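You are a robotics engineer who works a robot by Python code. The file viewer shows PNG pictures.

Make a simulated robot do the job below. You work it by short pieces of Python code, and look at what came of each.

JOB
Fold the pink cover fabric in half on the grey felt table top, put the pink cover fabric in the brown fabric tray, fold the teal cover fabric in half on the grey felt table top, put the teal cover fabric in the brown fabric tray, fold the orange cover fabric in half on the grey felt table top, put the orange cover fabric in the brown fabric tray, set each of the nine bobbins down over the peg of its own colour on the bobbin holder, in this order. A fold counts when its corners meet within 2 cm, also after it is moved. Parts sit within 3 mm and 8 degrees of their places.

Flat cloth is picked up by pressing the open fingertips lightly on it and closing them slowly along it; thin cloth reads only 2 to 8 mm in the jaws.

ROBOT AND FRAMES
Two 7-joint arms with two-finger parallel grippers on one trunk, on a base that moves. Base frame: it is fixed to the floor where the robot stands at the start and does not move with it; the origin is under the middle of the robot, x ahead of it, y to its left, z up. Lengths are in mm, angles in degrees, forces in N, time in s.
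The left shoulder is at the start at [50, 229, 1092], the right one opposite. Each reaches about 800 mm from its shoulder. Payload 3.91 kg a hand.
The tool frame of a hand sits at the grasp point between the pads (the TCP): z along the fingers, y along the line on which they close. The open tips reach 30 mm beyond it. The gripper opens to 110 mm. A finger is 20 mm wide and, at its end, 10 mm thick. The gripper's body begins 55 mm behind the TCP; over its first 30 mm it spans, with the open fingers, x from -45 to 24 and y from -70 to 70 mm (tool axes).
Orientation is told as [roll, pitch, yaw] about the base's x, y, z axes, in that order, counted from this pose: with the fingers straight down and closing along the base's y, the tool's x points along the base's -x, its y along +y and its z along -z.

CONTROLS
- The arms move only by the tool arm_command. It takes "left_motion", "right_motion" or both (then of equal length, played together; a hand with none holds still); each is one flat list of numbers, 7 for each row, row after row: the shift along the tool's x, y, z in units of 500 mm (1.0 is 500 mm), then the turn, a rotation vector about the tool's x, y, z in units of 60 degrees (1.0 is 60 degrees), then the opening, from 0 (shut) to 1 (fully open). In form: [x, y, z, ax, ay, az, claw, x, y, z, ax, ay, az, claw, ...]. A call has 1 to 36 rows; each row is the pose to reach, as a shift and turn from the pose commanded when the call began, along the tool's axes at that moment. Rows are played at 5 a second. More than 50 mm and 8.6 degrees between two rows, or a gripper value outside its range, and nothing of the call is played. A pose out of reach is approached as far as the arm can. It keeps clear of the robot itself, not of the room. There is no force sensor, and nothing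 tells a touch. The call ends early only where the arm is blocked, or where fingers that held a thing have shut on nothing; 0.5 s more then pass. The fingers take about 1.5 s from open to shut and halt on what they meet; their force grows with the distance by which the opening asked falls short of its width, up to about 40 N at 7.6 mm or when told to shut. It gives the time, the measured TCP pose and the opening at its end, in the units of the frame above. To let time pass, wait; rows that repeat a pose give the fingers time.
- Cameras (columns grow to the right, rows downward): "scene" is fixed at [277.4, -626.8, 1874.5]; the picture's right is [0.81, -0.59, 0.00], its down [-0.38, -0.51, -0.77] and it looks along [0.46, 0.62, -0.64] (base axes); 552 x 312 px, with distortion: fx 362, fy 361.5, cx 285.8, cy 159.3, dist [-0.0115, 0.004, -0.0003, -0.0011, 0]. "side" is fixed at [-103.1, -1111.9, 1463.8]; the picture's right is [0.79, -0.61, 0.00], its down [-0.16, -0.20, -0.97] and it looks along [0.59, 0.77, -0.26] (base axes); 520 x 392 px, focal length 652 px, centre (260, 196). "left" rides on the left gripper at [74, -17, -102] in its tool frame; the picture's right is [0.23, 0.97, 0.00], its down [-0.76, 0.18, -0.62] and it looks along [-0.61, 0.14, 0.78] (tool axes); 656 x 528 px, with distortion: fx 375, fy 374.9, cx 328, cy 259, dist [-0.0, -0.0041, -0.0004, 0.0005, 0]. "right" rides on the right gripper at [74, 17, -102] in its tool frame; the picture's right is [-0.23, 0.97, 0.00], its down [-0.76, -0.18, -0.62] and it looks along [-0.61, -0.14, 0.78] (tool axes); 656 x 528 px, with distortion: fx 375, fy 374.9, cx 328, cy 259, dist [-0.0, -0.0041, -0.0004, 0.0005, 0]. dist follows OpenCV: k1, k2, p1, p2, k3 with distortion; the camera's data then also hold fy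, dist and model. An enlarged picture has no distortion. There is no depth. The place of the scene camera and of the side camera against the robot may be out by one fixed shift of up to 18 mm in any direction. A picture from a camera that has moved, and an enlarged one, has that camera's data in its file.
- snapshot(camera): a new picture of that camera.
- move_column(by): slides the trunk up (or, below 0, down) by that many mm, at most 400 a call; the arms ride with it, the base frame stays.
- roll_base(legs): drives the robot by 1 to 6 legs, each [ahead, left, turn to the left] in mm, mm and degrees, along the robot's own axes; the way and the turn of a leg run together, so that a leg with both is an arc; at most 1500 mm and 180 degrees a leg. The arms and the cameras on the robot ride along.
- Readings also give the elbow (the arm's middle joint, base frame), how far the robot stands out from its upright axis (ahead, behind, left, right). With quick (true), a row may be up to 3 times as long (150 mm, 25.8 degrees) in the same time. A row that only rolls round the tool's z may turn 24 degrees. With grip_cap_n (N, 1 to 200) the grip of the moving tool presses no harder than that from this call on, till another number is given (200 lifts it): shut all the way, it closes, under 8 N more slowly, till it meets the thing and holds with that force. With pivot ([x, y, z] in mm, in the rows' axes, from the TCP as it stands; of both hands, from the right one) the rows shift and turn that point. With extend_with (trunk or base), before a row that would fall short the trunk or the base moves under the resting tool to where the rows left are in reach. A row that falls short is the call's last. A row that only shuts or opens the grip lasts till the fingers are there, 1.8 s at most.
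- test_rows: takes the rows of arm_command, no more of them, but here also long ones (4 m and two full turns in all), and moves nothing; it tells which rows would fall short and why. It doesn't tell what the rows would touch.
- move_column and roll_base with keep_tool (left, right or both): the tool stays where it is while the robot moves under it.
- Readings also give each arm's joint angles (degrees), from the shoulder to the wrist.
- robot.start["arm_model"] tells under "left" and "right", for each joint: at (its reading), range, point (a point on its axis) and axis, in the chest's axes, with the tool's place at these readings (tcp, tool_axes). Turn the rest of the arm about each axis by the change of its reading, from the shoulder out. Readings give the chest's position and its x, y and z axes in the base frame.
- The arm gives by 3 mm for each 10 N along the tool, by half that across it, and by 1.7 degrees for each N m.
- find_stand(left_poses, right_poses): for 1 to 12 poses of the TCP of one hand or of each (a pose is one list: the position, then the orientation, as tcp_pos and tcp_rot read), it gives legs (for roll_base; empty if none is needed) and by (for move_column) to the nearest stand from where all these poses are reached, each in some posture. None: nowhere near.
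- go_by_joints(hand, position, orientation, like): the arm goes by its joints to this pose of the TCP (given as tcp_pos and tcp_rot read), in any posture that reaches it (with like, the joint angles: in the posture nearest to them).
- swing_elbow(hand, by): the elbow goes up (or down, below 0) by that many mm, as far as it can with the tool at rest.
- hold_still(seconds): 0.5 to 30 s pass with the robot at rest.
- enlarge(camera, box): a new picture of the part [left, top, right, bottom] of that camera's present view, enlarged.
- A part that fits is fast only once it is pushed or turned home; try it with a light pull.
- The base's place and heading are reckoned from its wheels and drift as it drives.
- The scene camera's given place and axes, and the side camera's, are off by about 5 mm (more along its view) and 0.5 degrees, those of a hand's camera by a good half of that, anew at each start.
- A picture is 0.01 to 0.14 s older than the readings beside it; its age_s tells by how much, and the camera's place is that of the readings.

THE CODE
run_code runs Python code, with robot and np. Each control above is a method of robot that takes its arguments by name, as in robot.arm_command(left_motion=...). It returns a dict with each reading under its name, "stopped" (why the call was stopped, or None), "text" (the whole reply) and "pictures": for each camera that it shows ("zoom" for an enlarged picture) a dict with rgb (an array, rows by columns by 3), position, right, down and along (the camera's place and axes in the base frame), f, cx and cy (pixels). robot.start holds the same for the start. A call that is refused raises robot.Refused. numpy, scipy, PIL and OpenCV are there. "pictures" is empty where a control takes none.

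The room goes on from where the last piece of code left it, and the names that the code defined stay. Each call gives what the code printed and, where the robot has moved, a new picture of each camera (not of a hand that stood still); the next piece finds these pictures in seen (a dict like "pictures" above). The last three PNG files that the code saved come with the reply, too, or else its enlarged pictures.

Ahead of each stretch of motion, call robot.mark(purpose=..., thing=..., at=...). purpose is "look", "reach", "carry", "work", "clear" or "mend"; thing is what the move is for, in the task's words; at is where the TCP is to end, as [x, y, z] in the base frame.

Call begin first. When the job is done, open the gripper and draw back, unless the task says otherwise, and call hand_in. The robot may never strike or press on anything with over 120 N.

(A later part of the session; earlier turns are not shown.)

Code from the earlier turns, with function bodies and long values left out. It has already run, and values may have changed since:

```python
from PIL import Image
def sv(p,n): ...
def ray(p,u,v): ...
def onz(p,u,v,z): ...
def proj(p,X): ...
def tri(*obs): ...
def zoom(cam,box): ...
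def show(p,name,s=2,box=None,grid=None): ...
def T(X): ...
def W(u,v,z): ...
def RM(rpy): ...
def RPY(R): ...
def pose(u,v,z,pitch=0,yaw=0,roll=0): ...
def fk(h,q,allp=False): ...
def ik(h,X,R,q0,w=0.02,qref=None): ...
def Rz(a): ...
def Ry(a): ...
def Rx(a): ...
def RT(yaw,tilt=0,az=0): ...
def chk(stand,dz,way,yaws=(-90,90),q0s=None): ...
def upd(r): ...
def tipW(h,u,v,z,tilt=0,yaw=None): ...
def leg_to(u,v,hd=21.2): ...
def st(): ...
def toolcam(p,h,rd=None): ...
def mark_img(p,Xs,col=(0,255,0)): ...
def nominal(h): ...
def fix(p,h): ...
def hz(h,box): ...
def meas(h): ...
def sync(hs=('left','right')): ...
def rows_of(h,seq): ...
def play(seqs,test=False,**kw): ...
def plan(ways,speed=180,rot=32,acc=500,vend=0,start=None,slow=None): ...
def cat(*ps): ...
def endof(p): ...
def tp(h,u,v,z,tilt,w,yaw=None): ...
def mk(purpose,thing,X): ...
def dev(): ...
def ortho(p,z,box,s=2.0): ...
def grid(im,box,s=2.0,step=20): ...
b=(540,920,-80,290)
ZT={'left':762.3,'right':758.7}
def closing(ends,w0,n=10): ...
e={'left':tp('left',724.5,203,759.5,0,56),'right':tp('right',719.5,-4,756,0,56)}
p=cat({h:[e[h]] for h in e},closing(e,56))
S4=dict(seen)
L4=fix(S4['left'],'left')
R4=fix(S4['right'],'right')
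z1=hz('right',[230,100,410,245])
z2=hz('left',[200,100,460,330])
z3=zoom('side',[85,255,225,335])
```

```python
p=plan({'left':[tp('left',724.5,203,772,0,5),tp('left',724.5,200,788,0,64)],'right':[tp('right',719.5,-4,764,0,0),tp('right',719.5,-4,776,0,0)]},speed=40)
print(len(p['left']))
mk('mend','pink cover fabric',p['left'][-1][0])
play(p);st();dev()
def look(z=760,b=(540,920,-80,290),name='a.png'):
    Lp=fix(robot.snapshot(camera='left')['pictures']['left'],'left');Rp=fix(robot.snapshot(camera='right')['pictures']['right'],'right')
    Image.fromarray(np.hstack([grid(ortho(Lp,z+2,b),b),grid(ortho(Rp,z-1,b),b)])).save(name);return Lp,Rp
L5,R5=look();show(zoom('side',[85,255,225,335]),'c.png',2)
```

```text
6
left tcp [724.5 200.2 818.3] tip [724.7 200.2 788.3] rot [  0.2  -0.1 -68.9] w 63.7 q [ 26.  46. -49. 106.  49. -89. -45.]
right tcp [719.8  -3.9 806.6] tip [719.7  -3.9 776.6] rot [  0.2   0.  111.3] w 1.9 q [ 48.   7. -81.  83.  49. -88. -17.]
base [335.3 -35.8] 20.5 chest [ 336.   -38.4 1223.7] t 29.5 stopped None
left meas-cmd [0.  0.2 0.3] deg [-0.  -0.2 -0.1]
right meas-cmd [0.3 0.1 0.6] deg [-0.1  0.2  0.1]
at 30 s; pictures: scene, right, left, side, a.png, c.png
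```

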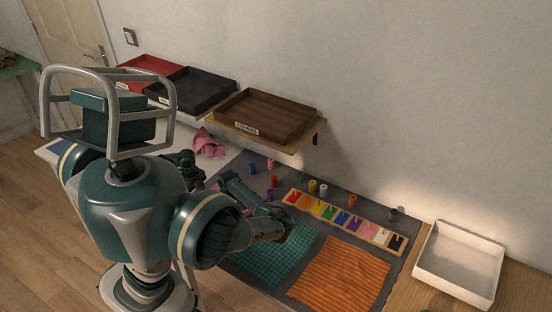

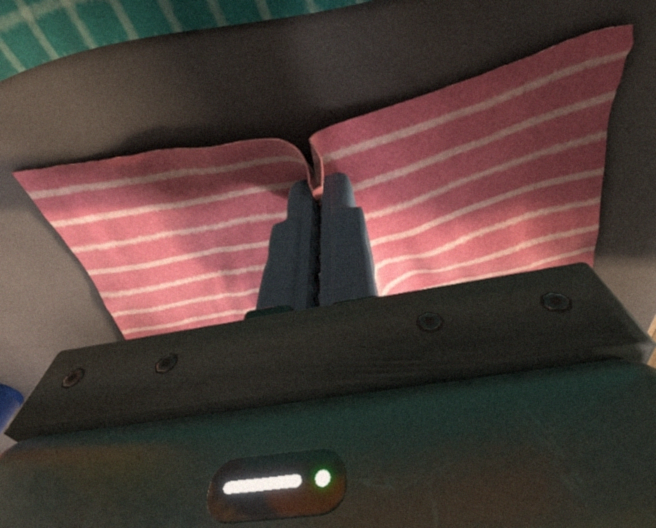

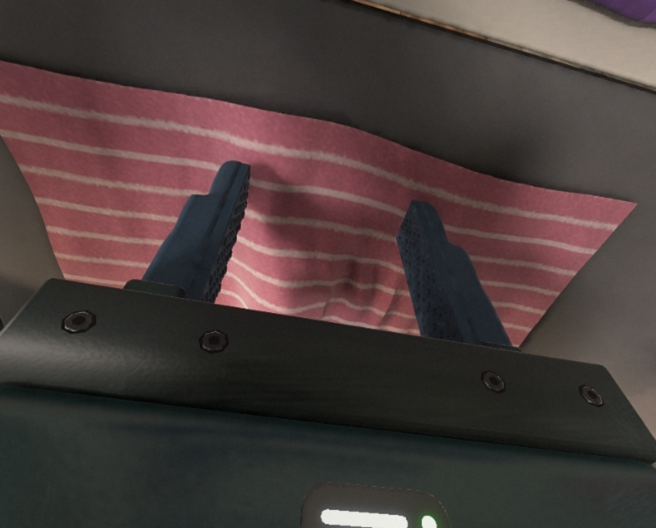

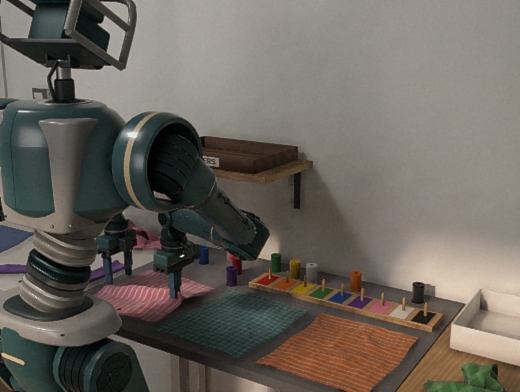

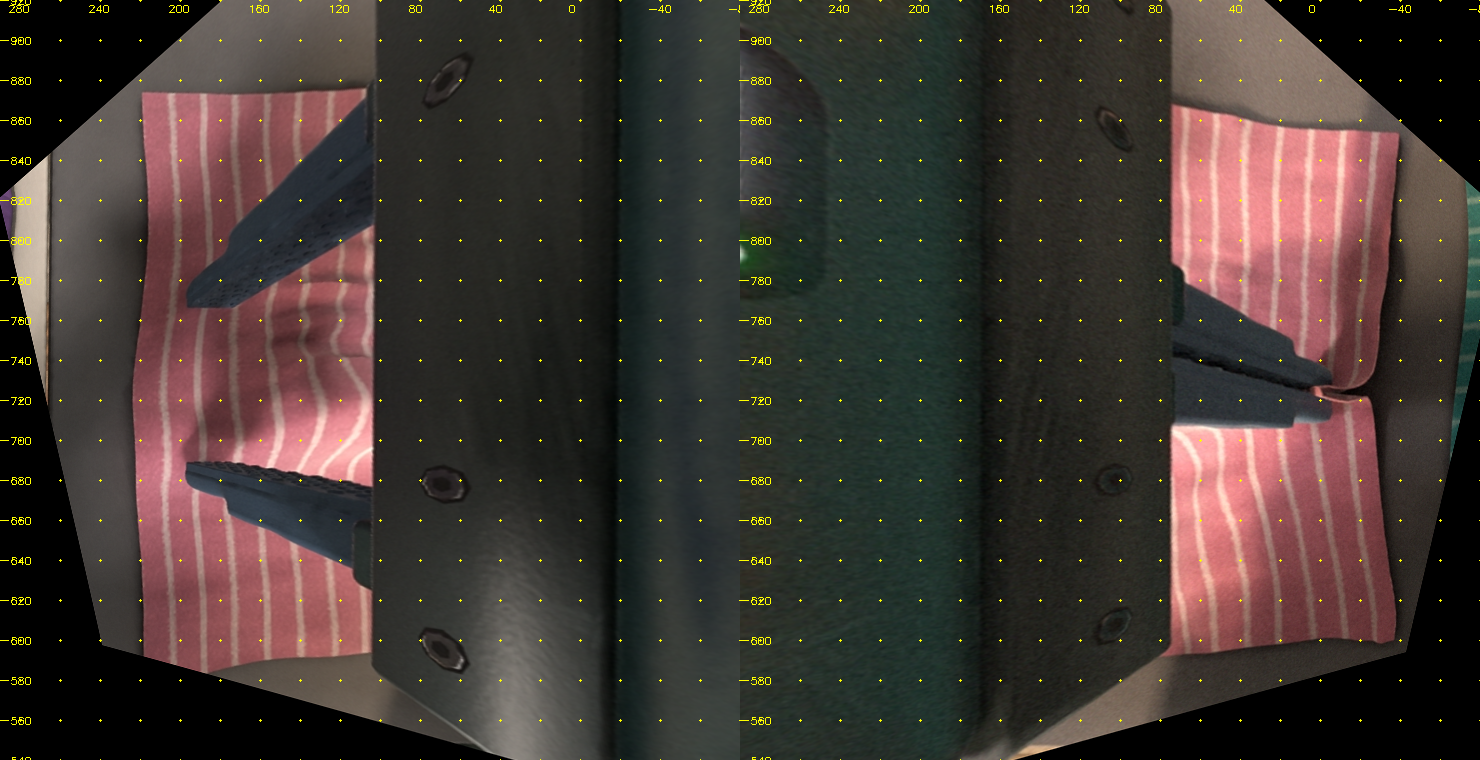

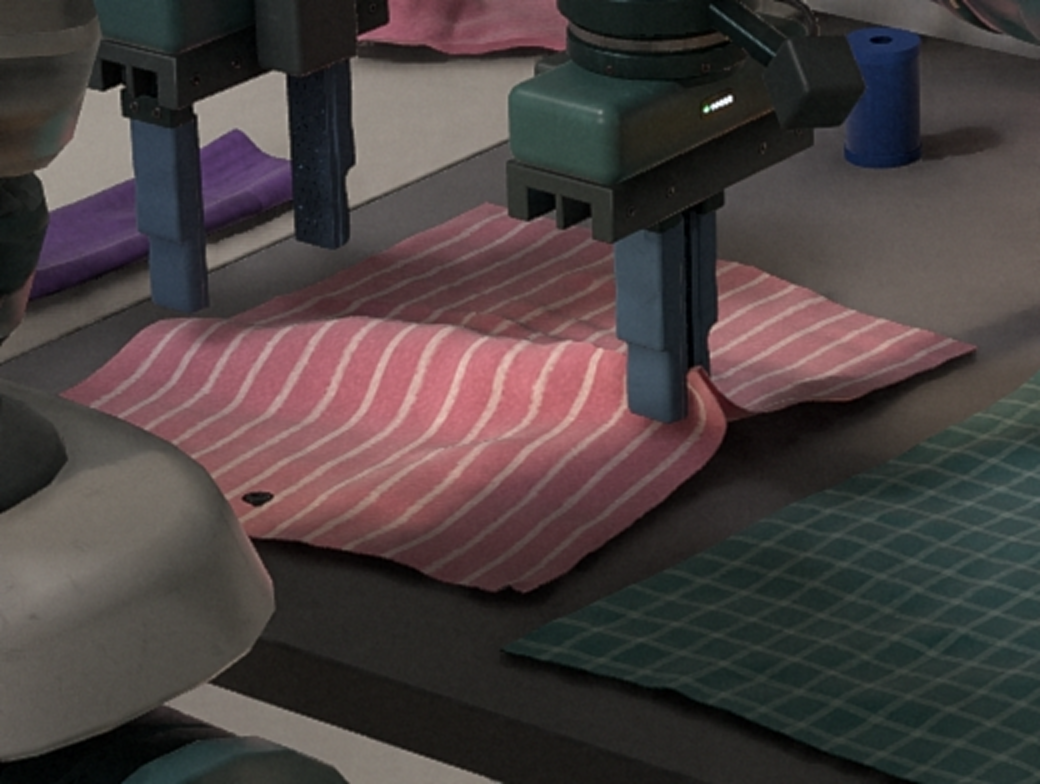

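```python
p1=plan({'left':[tp('left',723,194,759.5,0,60)]},speed=45)
p2={'left':[tp('left',723,194+0.3*i,759.5+0.15*i,0,max(0,60-6*i)) for i in range(1,12)]}
mk('reach','pink cover fabric',p2['left'][-1][0])
play(cat(p1,p2));st();dev()
L6,R6=look();show(zoom('side',[85,255,225,335]),'c.png',2)
```

```text
left tcp [723.5 196.  791.8] tip [723.5 196.  761.8] rot [  0.1   0.  -69. ] w 1.9 q [ 25.  44. -50. 102.  47. -86. -46.]
right tcp [719.7  -4.  806.3] tip [719.5  -4.  776.3] rot [  0.3   0.  111.3] w 1.9 q [ 48.   7. -81.  83.  49. -88. -17.]
base [335.4 -35.8] 20.5 chest [ 335.9  -38.6 1223.7] t 34.3 stopped None
left meas-cmd [ 0.5 -1.3  0.6] deg [ 0.  -0.1 -0.2]
right meas-cmd [ 0.2 -0.   0.3] deg [-0.1  0.3  0.1]
at 34 s; pictures: scene, left, side, a.png, c.png
```

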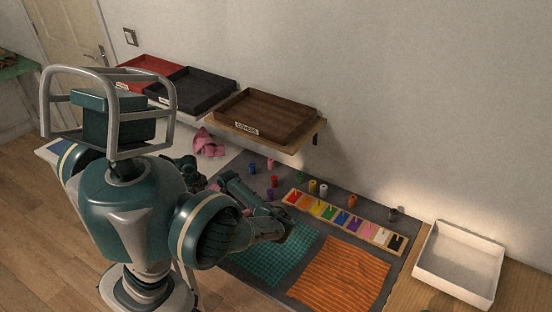

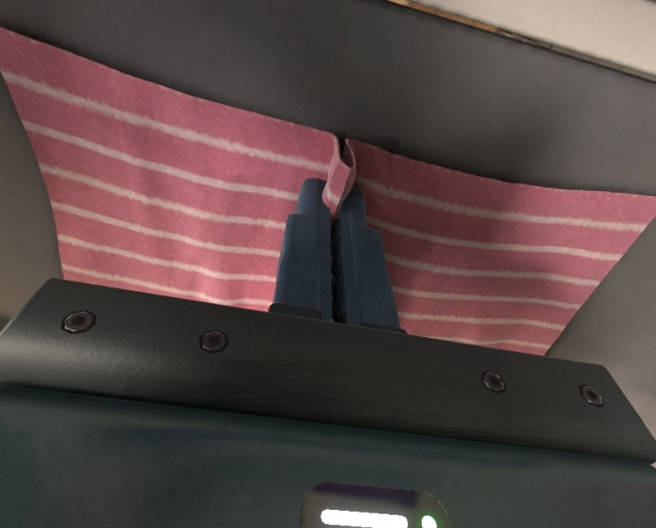

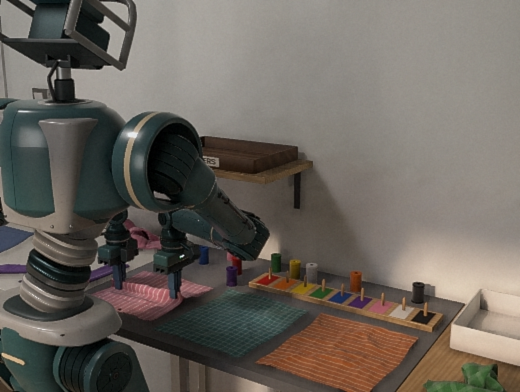

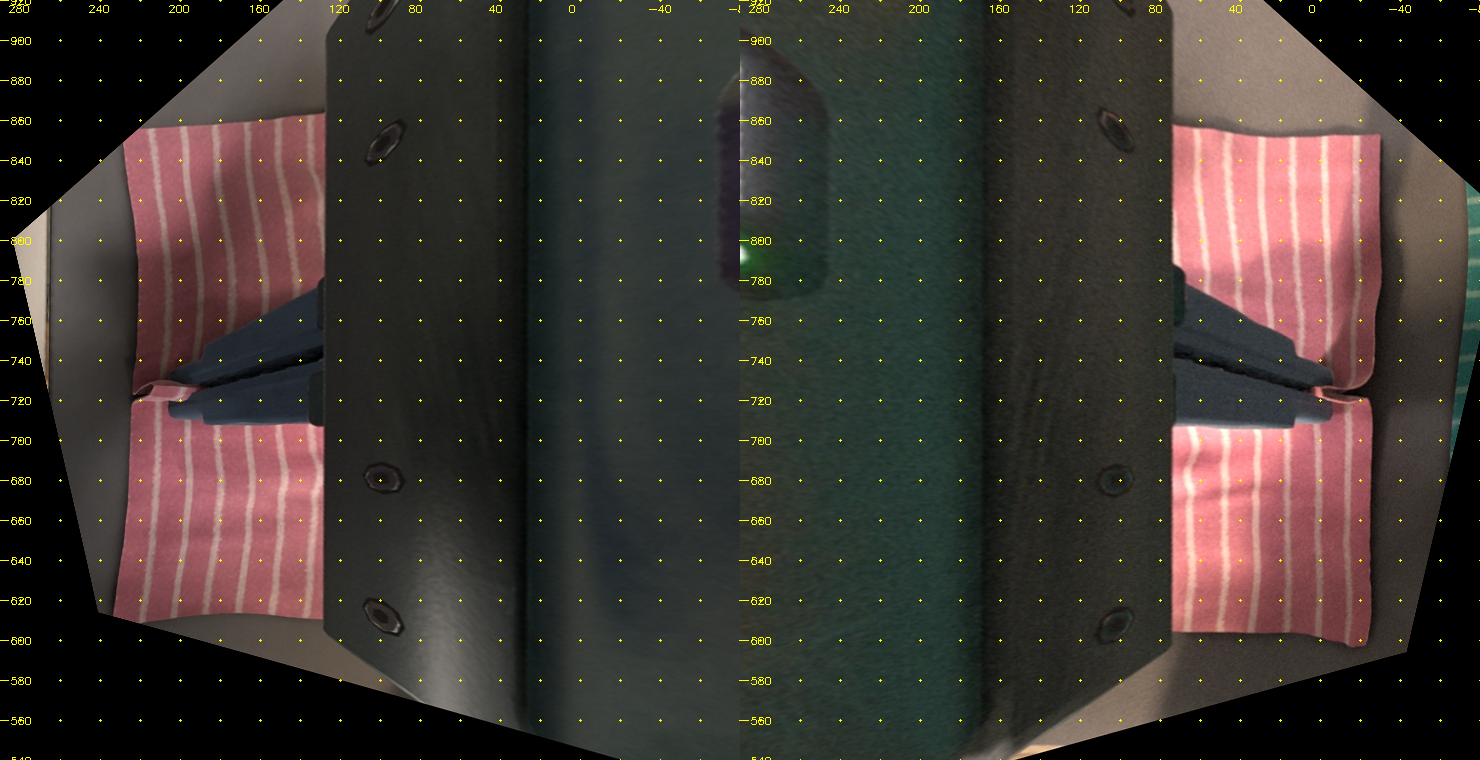

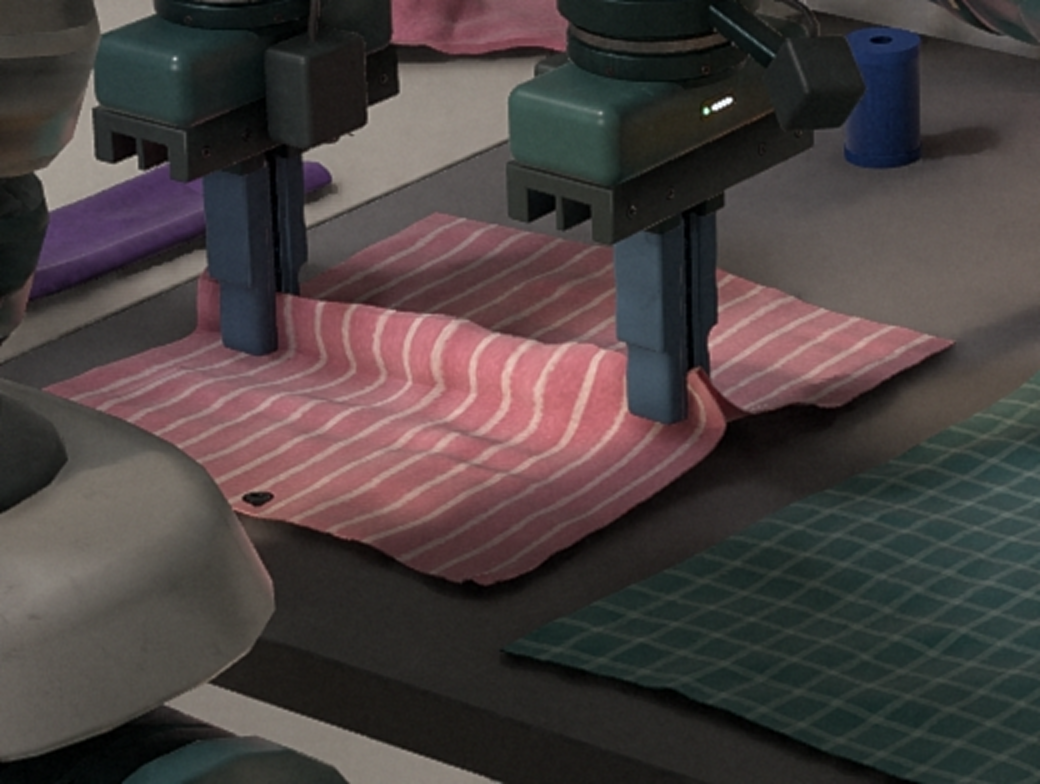

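```python
def both(u,z,tilt,w,vl,vr,dul=2.0):
    return {'left':tp('left',u+dul,vl,z+ZT['left']-760,tilt,w),'right':tp('right',u-dul,vr,z+ZT['right']-760,tilt,w)}
def ways(*ks): return {h:[k[h] for k in ks] for h in ks[0]}
p=plan(ways(both(722,800,0,0,197,-4),both(735,875,10,0,198,-4),both(810,915,28,0,198,-4)),speed=120)
print(len(p['left']))
play(p,test=True)
mk('work','pink cover fabric',p['left'][-1][0])
play(p);st();dev()
show(zoom('side',[85,205,255,335]),'c.png',2)
```

```text
10
every row is in reach
left tcp [798.  197.3 944.3] tip [812.  197.3 917.8] rot [ 27.8   0.1 -69. ] w 1.9 q [ 33.  50. -43. 120.  38. -86. -40.]
right tcp [794.   -4.  940.1] tip [808.   -4.  913.6] rot [-27.8   0.  111.1] w 1.9 q [ 62.   9. -81.  98.  35. -94.  -8.]
base [335.3 -35.8] 20.5 chest [ 336.2  -38.3 1221.8] t 36.9 stopped None
left meas-cmd [ 0.1 -0.7  0.5] deg [ 0.   0.2 -0.2]
right meas-cmd [ 0.1  0.  -0.1] deg [-0.1  0.2 -0.1]
at 37 s; pictures: scene, right, left, side, c.png
```

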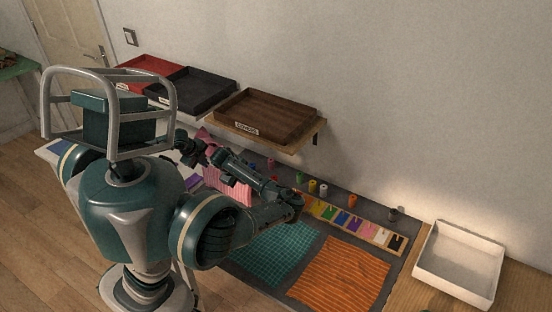

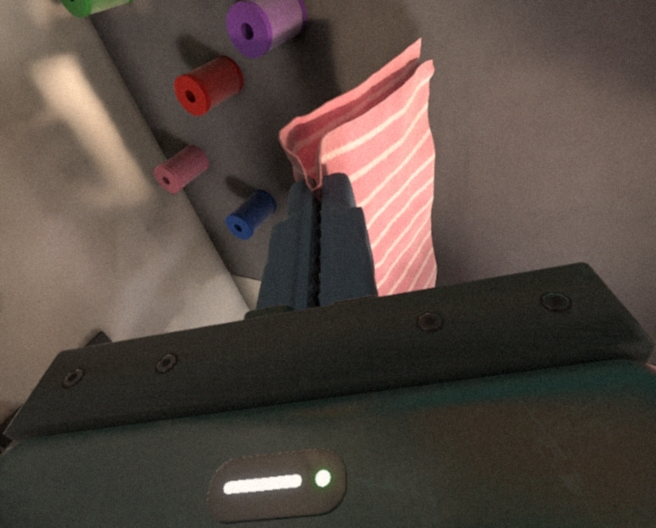

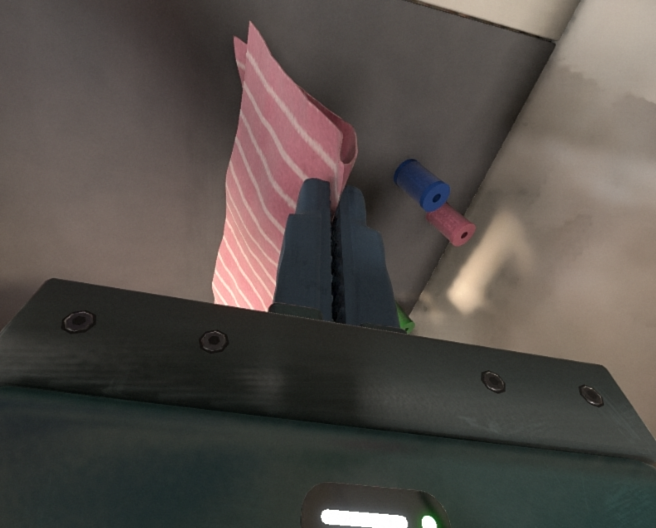

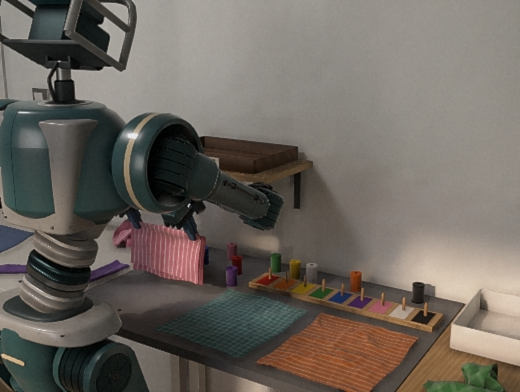

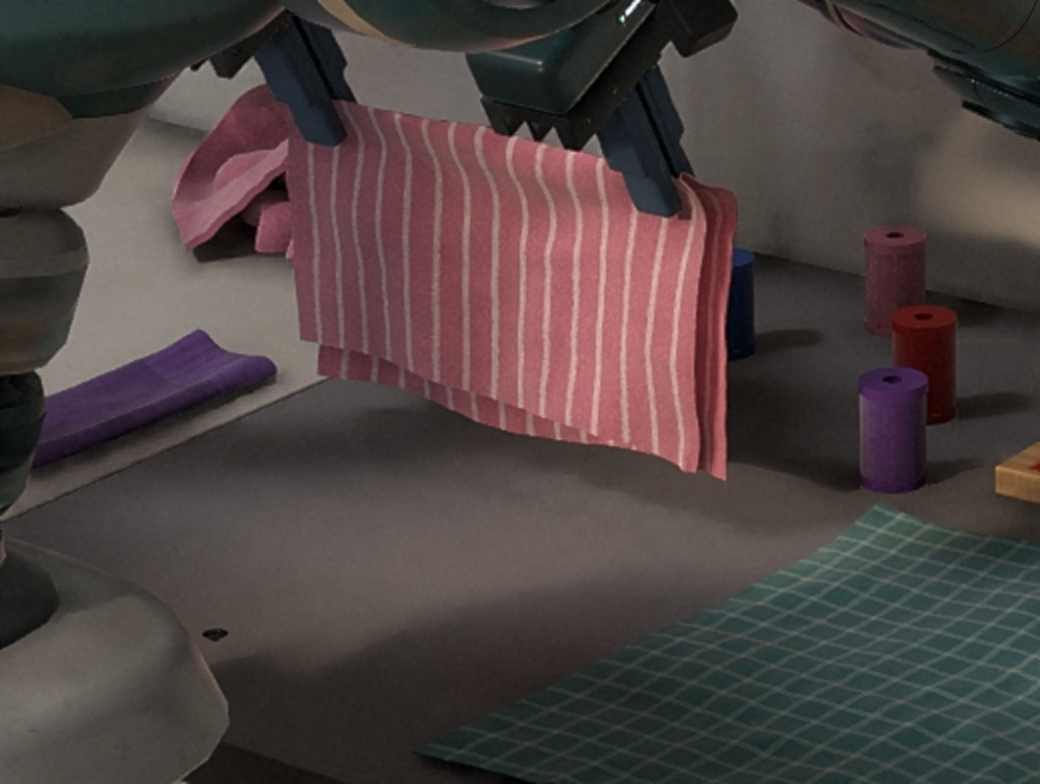

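```python
p=plan(ways(both(790,893,28,0,198,-4),both(760,872,27,0,198,-4),both(705,820,20,0,198,-4),both(662,778,7,0,198,-4),both(650,764,0,0,198,-4)),speed=90)
print(len(p['left']))
play(p,test=True)
mk('work','pink cover fabric',p['left'][-1][0])
play(p);st();dev()
L7,R7=look();show(zoom('side',[55,235,225,335]),'c.png',2)
```

```text
13
every row is in reach
left tcp [652.2 197.8 795.9] tip [652.3 197.8 765.9] rot [  0.2   0.  -68.8] w 1.9 q [ 17.  52. -51. 116.  44. -84. -38.]
right tcp [650.5  -3.3 796.8] tip [650.7  -3.2 766.8] rot [ -0.3  -0.1 111. ] w 1.9 q [ 45.  10. -86.  95.  45. -89.  -6.]
base [335.4 -35.7] 20.5 chest [ 336.1  -38.5 1222.9] t 41.8 stopped None
left meas-cmd [ 0.2 -0.2 -0.4] deg [ 0.1 -0.2 -0. ]
right meas-cmd [2.5 0.7 4.1] deg [ 0.2 -0.2 -0.2]
at 42 s; pictures: scene, right, left, side, a.png, c.png
```

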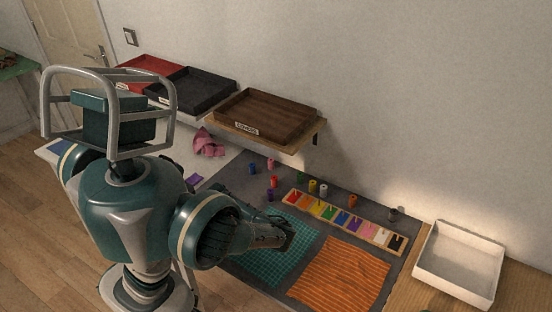

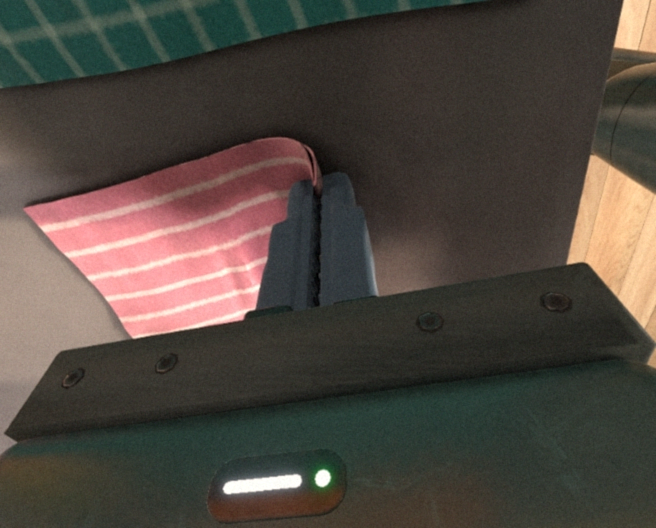

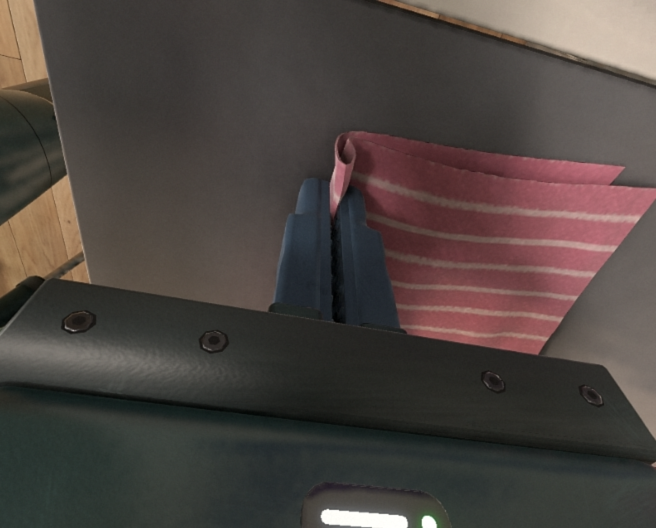

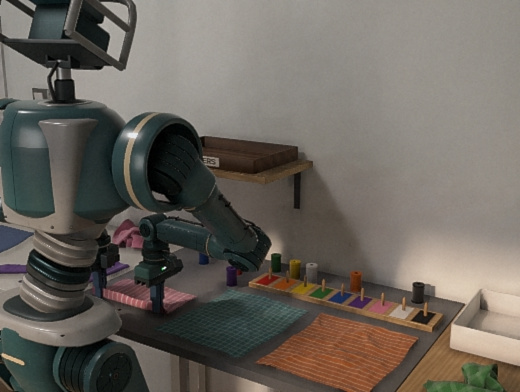

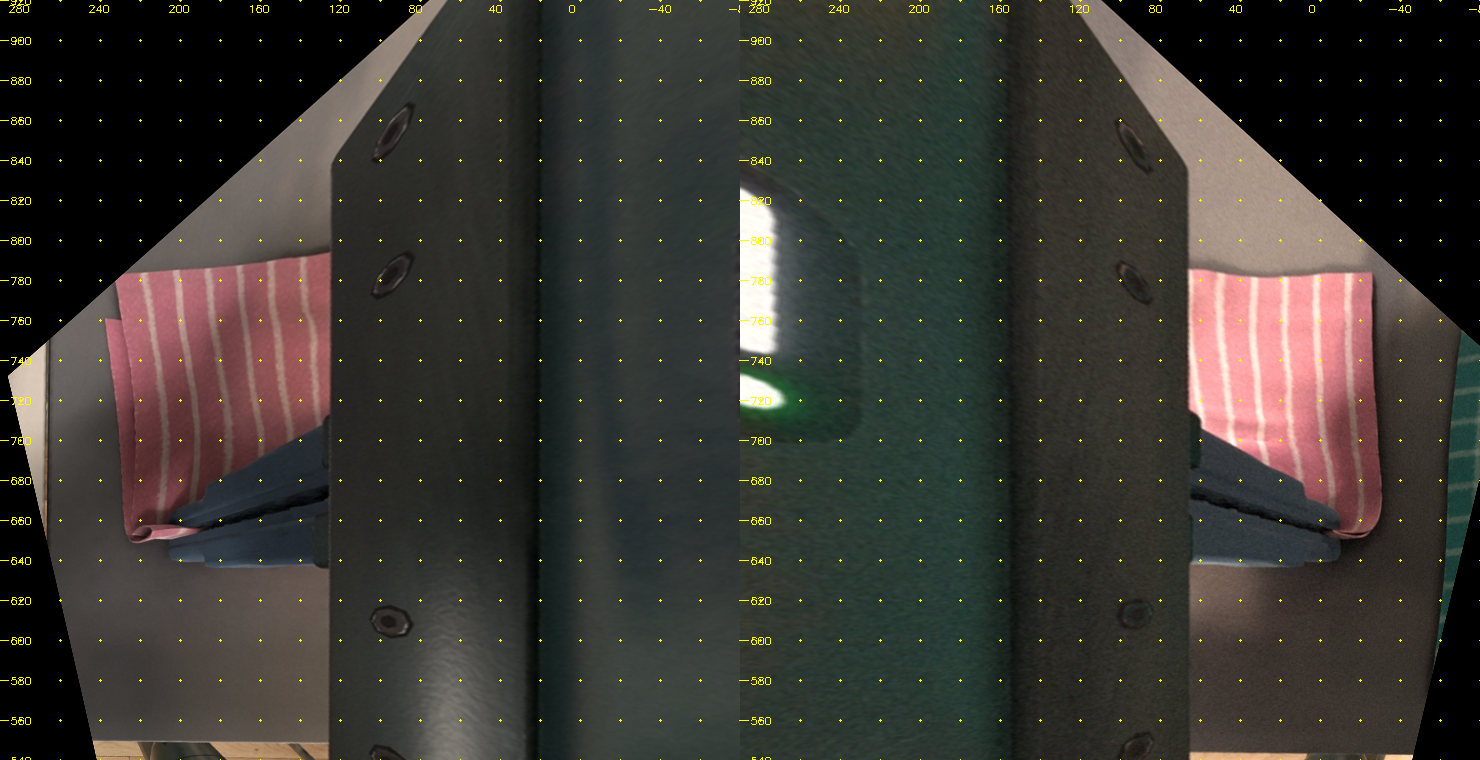

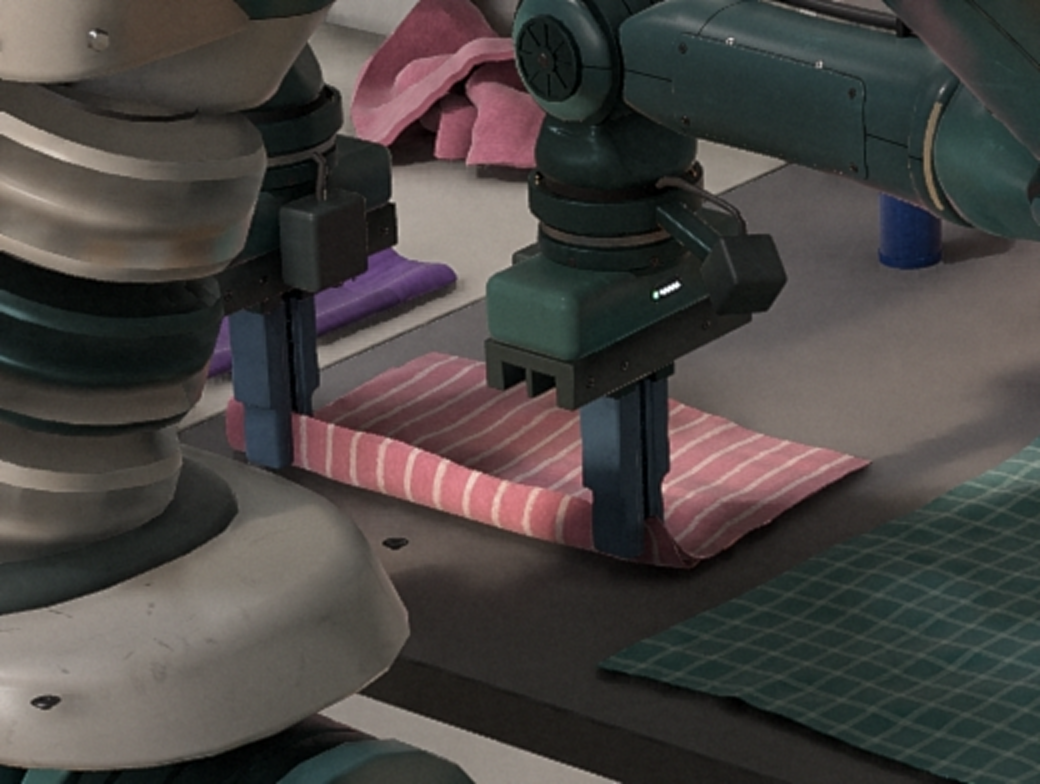

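```python
seq={'left':[],'right':[]}
n=7
for i in range(1,n+1):
    w=56*i/n;f=min(1,i/3)
    seq['left'].append(tp('left',652.5-w/2,198,766.3+(762-766.3)*f,0,w))
    seq['right'].append(tp('right',650.5-w/2,-4,762.7+(759-762.7)*f,0,w))
for i in range(1,6):
    seq['left'].append(tp('left',652.5-28-20*i/5,198,762,0,56))
    seq['right'].append(tp('right',650.5-28-9*i/5,-4,759,0,56))
play(seq,test=True)
mk('work','pink cover fabric',seq['left'][-1][0])
play(seq);st();dev()
L8,R8=look();show(zoom('side',[55,235,225,335]),'c.png',2)
```

```text
every row is in reach
left tcp [604.5 197.9 792.5] tip [604.5 197.9 762.5] rot [  0.    0.  -68.9] w 56.2 q [ 10.  56. -53. 124.  40. -82. -33.]
right tcp [614.   -4.5 789.2] tip [614.   -4.5 759.2] rot [  0.    0.1 111.1] w 56.2 q [ 42.  10. -89.  99.  42. -90.  -2.]
base [335.3 -35.8] 20.5 chest [ 336.2  -38.4 1222.7] t 44.6 stopped None
left meas-cmd [-0.  -0.1  0.5] deg [ 0.   0.  -0.1]
right meas-cmd [ 0.5 -0.5  0.2] deg [-0.1 -0.  -0.1]
at 45 s; pictures: scene, right, left, side, a.png, c.png
```

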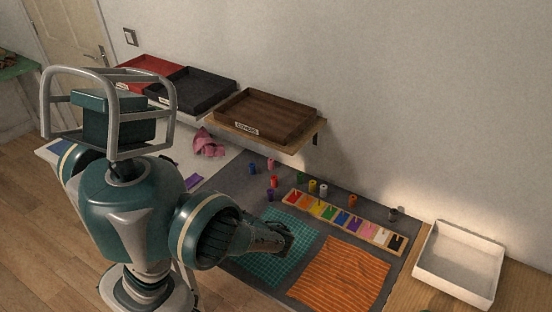

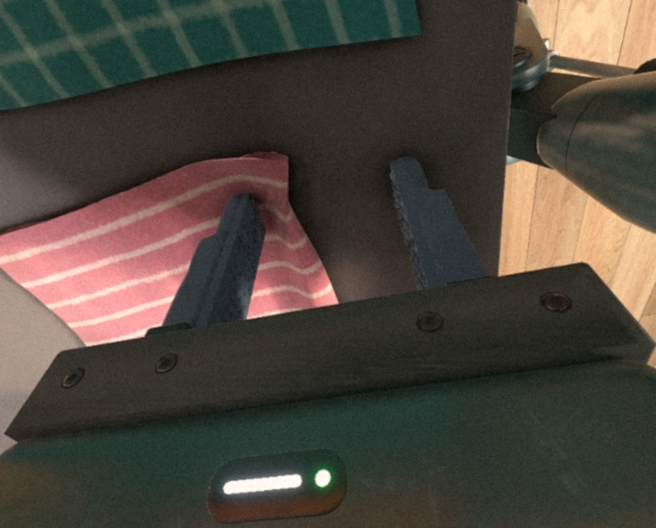

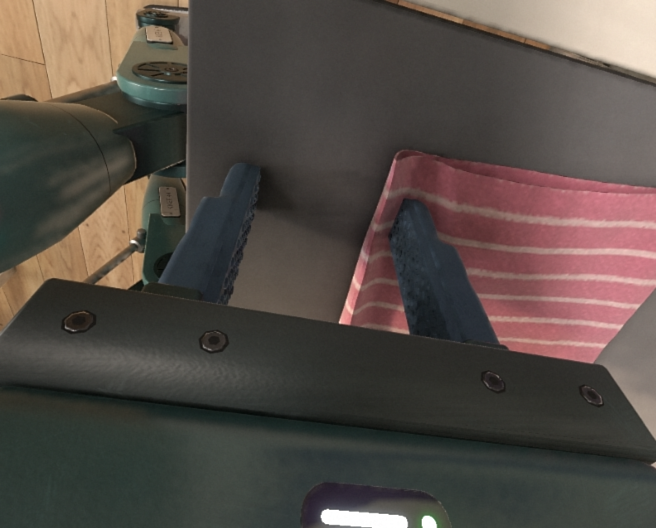

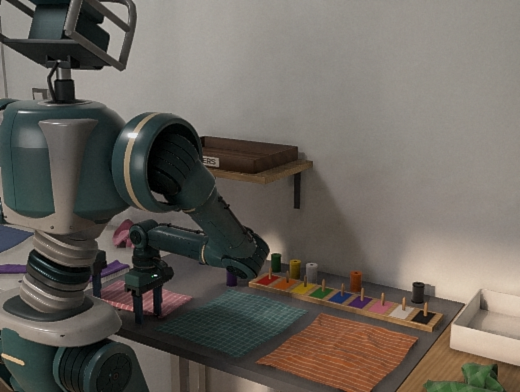

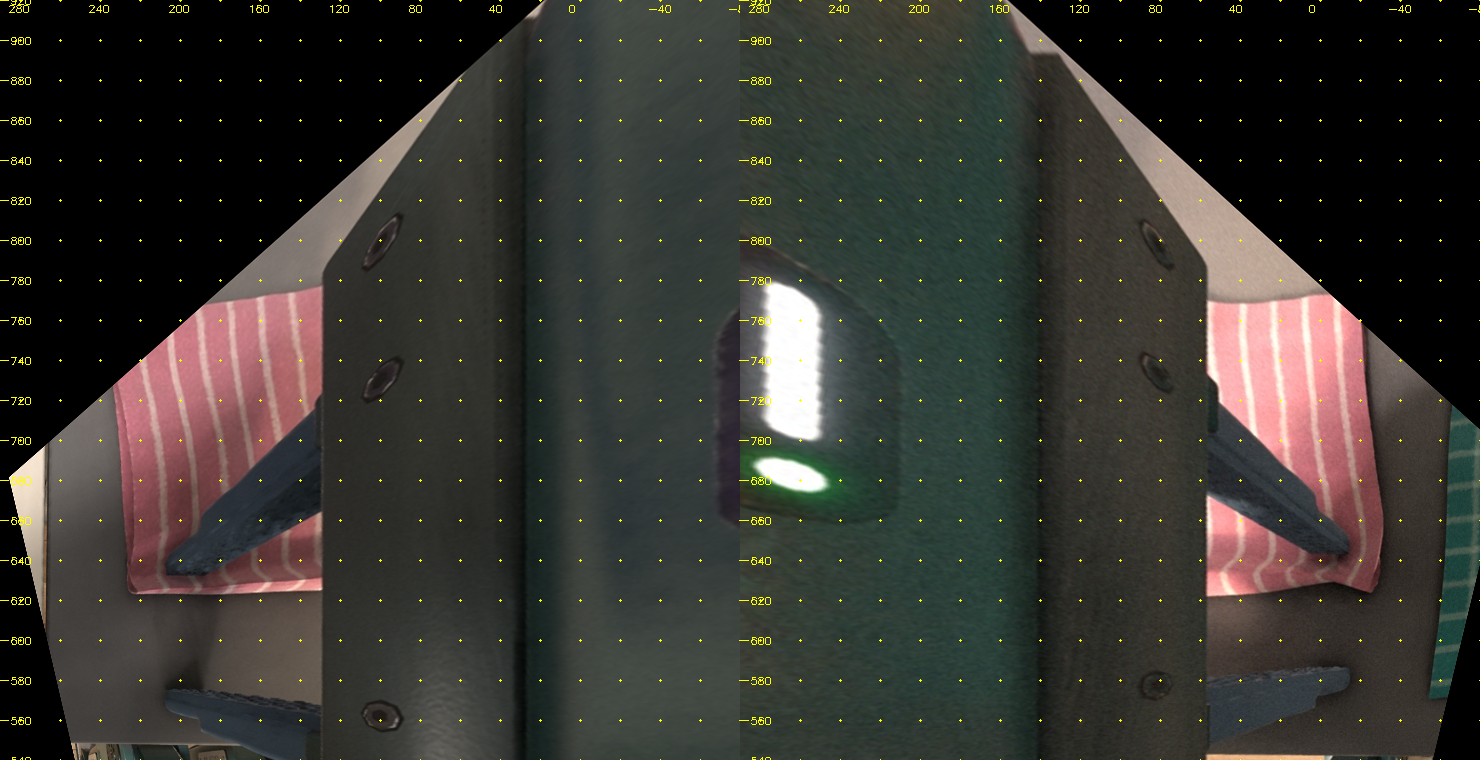

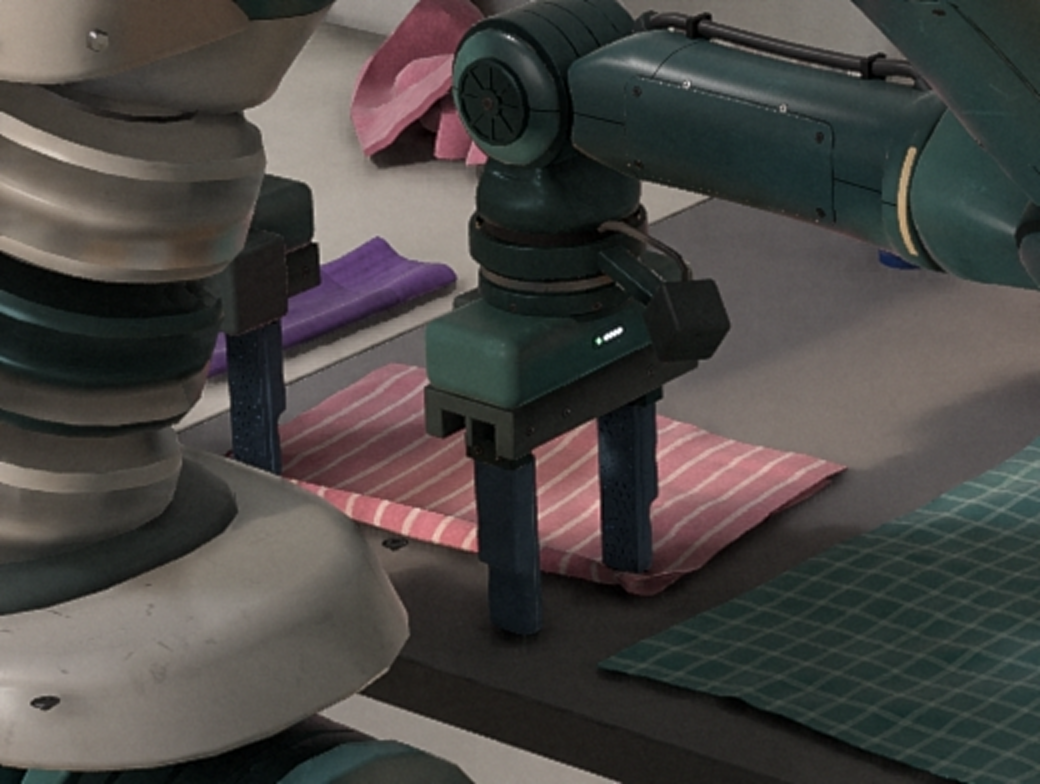

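```python
p=plan({'left':[tp('left',606,198,780,0,56),tp('left',626,198,808,0,56)],'right':[tp('right',615,-4,777,0,56),tp('right',624,-4,805,0,56)]},speed=80)
mk('clear','pink cover fabric',p['left'][-1][0])
play(p);st();dev()
L9,R9=look()
def corner_zoom(h,X,r=55):
    p=fix(seen[h],h) if False else fix(robot.snapshot(camera=h)['pictures'][h],h)
    u,v=proj(p,X);u=np.clip(u,r,656-r);v=np.clip(v,r*0.8,528-r*0.8)
    return hz(h,[u-r,v-r*0.8,u+r,v+r*0.8])
c1=corner_zoom('left',W(762,232,762));c2=corner_zoom('right',W(772,-22,758))
Image.fromarray(np.hstack([c1['rgb'],c2['rgb']])).save('b.png')
show(zoom('side',[85,255,205,335]),'c.png',2)
```

```text
left tcp [626.  198.3 838.5] tip [625.9 198.2 808.5] rot [ -0.1  -0.1 -68.8] w 56.2 q [ 16.  57. -49. 127.  47. -88. -33.]
right tcp [624.   -3.8 834.8] tip [624.   -3.9 804.8] rot [  0.1   0.1 111.1] w 56.2 q [ 45.  10. -85. 104.  46. -96.  -1.]
base [335.3 -35.8] 20.5 chest [ 336.2  -38.4 1222.7] t 45.8 stopped None
left meas-cmd [-0.   0.3  0.5] deg [-0.1  0.1 -0. ]
right meas-cmd [ 0.   0.2 -0.2] deg [-0.1  0.1 -0.1]
at 46 s; pictures: scene, right, left, side, a.png, b.png, c.png
```

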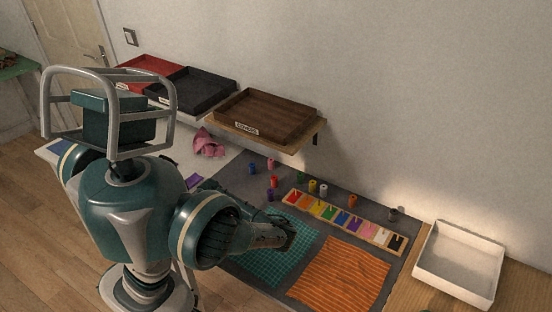

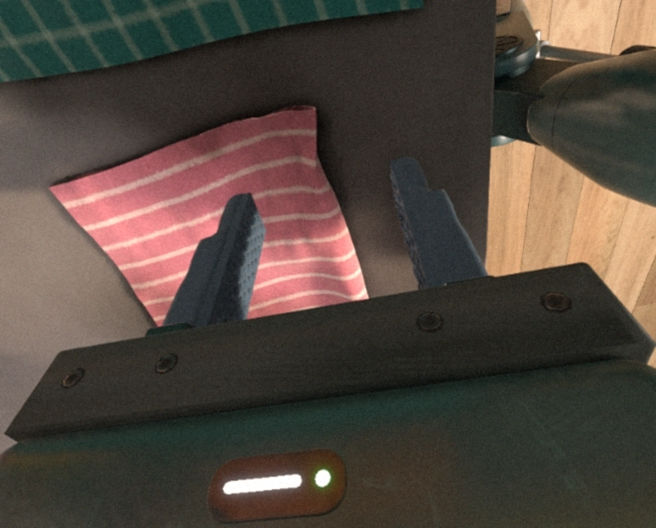

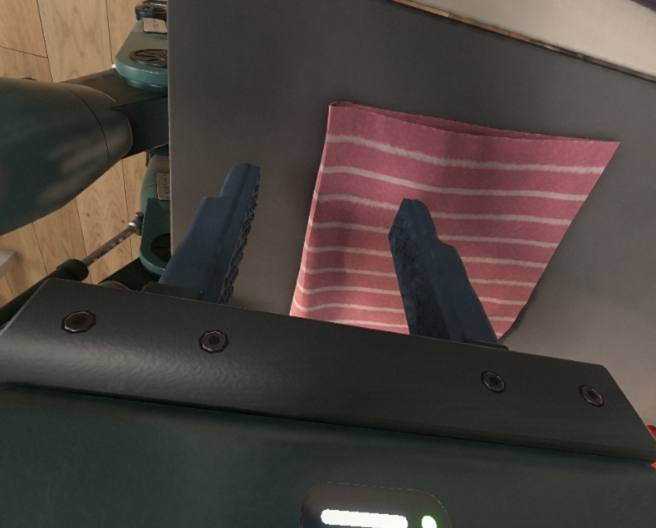

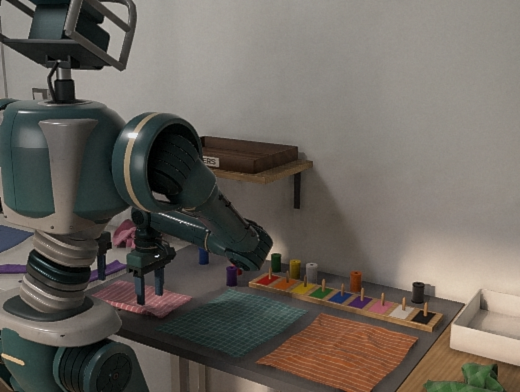

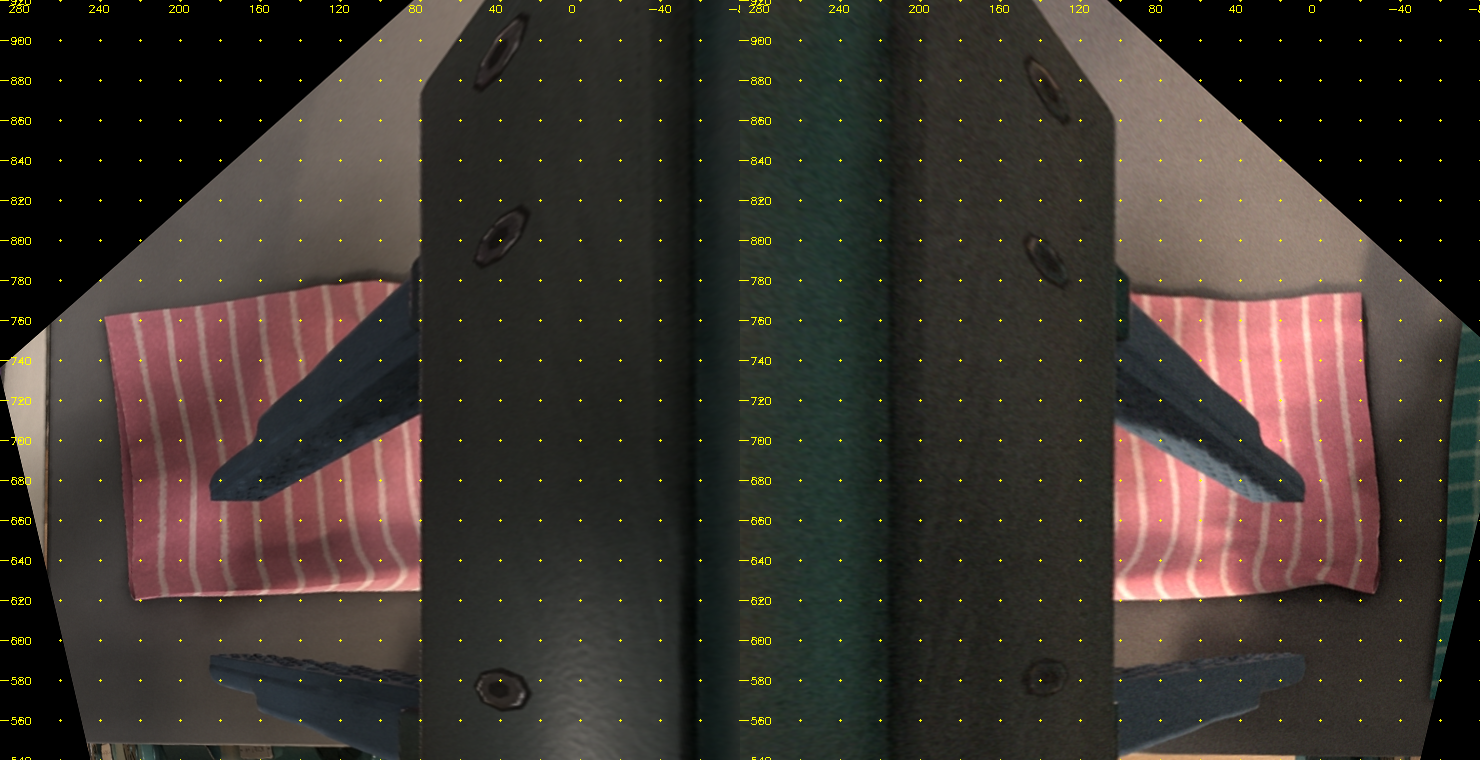

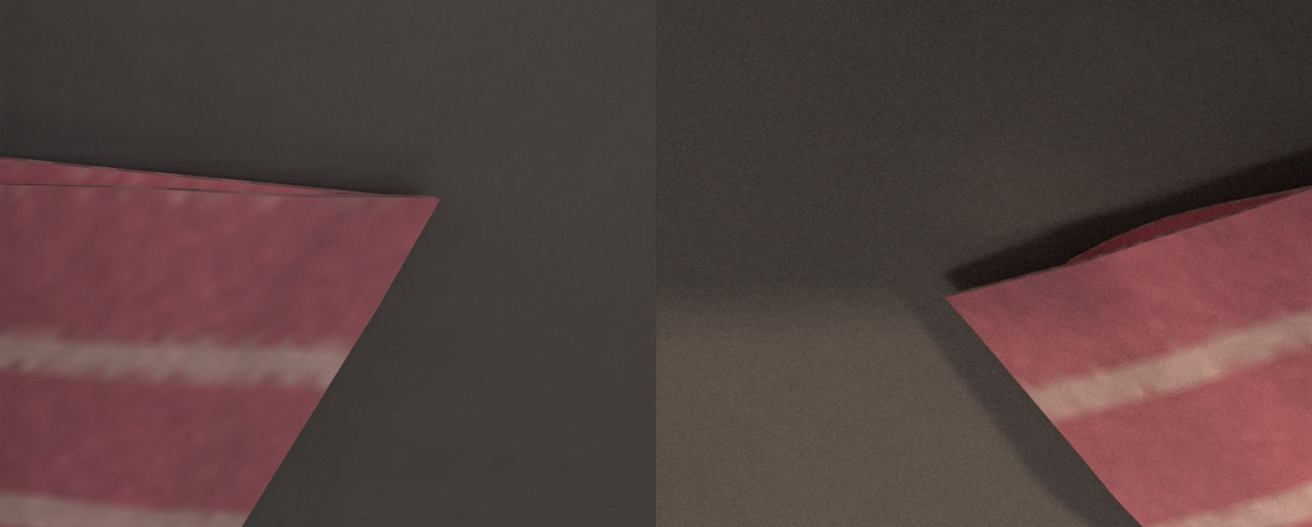

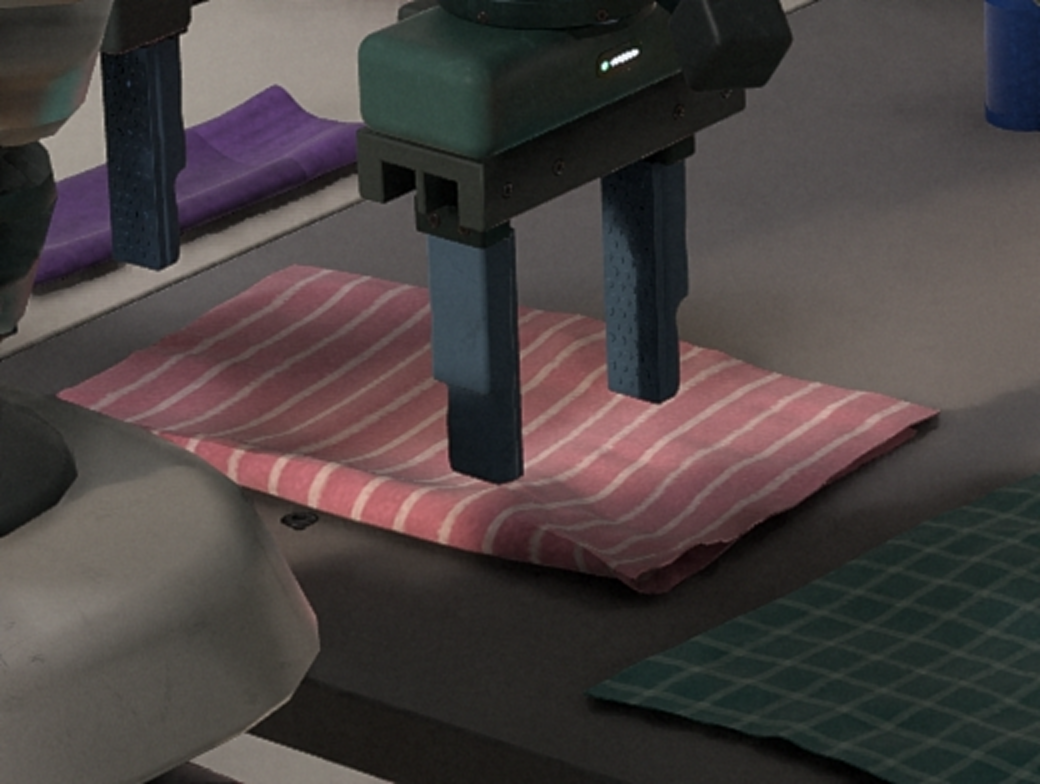

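```python
def regrasp(ul,ur,vl,vr,dl=0,dr=0,w0=46,n=9,press=1.3):
    """ul/ur: inner face of the far finger at landing; dl/dr: how far it draws the top layer toward the crease"""
    a=plan({'left':[tp('left',ul-w0/2,vl,ZT['left']+12,0,w0),tp('left',ul-w0/2,vl,ZT['left']-press,0,w0)],
            'right':[tp('right',ur-w0/2,vr,ZT['right']+12,0,w0),tp('right',ur-w0/2,vr,ZT['right']-press,0,w0)]},speed=90,slow=[90,35])
    c={'left':[],'right':[]}
    for i in range(1,n+2):
        f=min(1,i/n);w=w0*(1-f);g=min(1,2*f)
        for h,u,v,d in(('left',ul,vl,dl),('right',ur,vr,dr)):
            c[h].append(tp(h,u-d*g-max(w,2)/2,v,ZT[h]-press+(1.5 if i>n else 0),0,w))
    return cat(a,c)
p=regrasp(648,652,199,-3,dl=1,dr=7)
mk('reach','pink cover fabric',p['left'][-1][0])
play(p);st();dev()
L10,R10=look()
show(zoom('side',[85,255,205,335]),'c.png',2)
```

```text
left tcp [646.2 199.  792.6] tip [646.1 199.  762.6] rot [ -0.1   0.1 -68.8] w 1.9 q [ 16.  52. -52. 117.  44. -83. -37.]
right tcp [643.7  -2.9 789.3] tip [643.8  -2.9 759.3] rot [ -0.2   0.  111.3] w 1.9 q [ 43.   9. -86.  95.  44. -89.  -6.]
base [335.4 -35.7] 20.5 chest [ 336.2  -38.4 1222.7] t 49.6 stopped None
left meas-cmd [ 0.2 -0.   0.1] deg [0.1 0.1 0. ]
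right meas-cmd [-0.3  0.1  0.4] deg [ 0.1 -0.2  0.1]
at 50 s; pictures: scene, right, left, side, a.png, c.png
```

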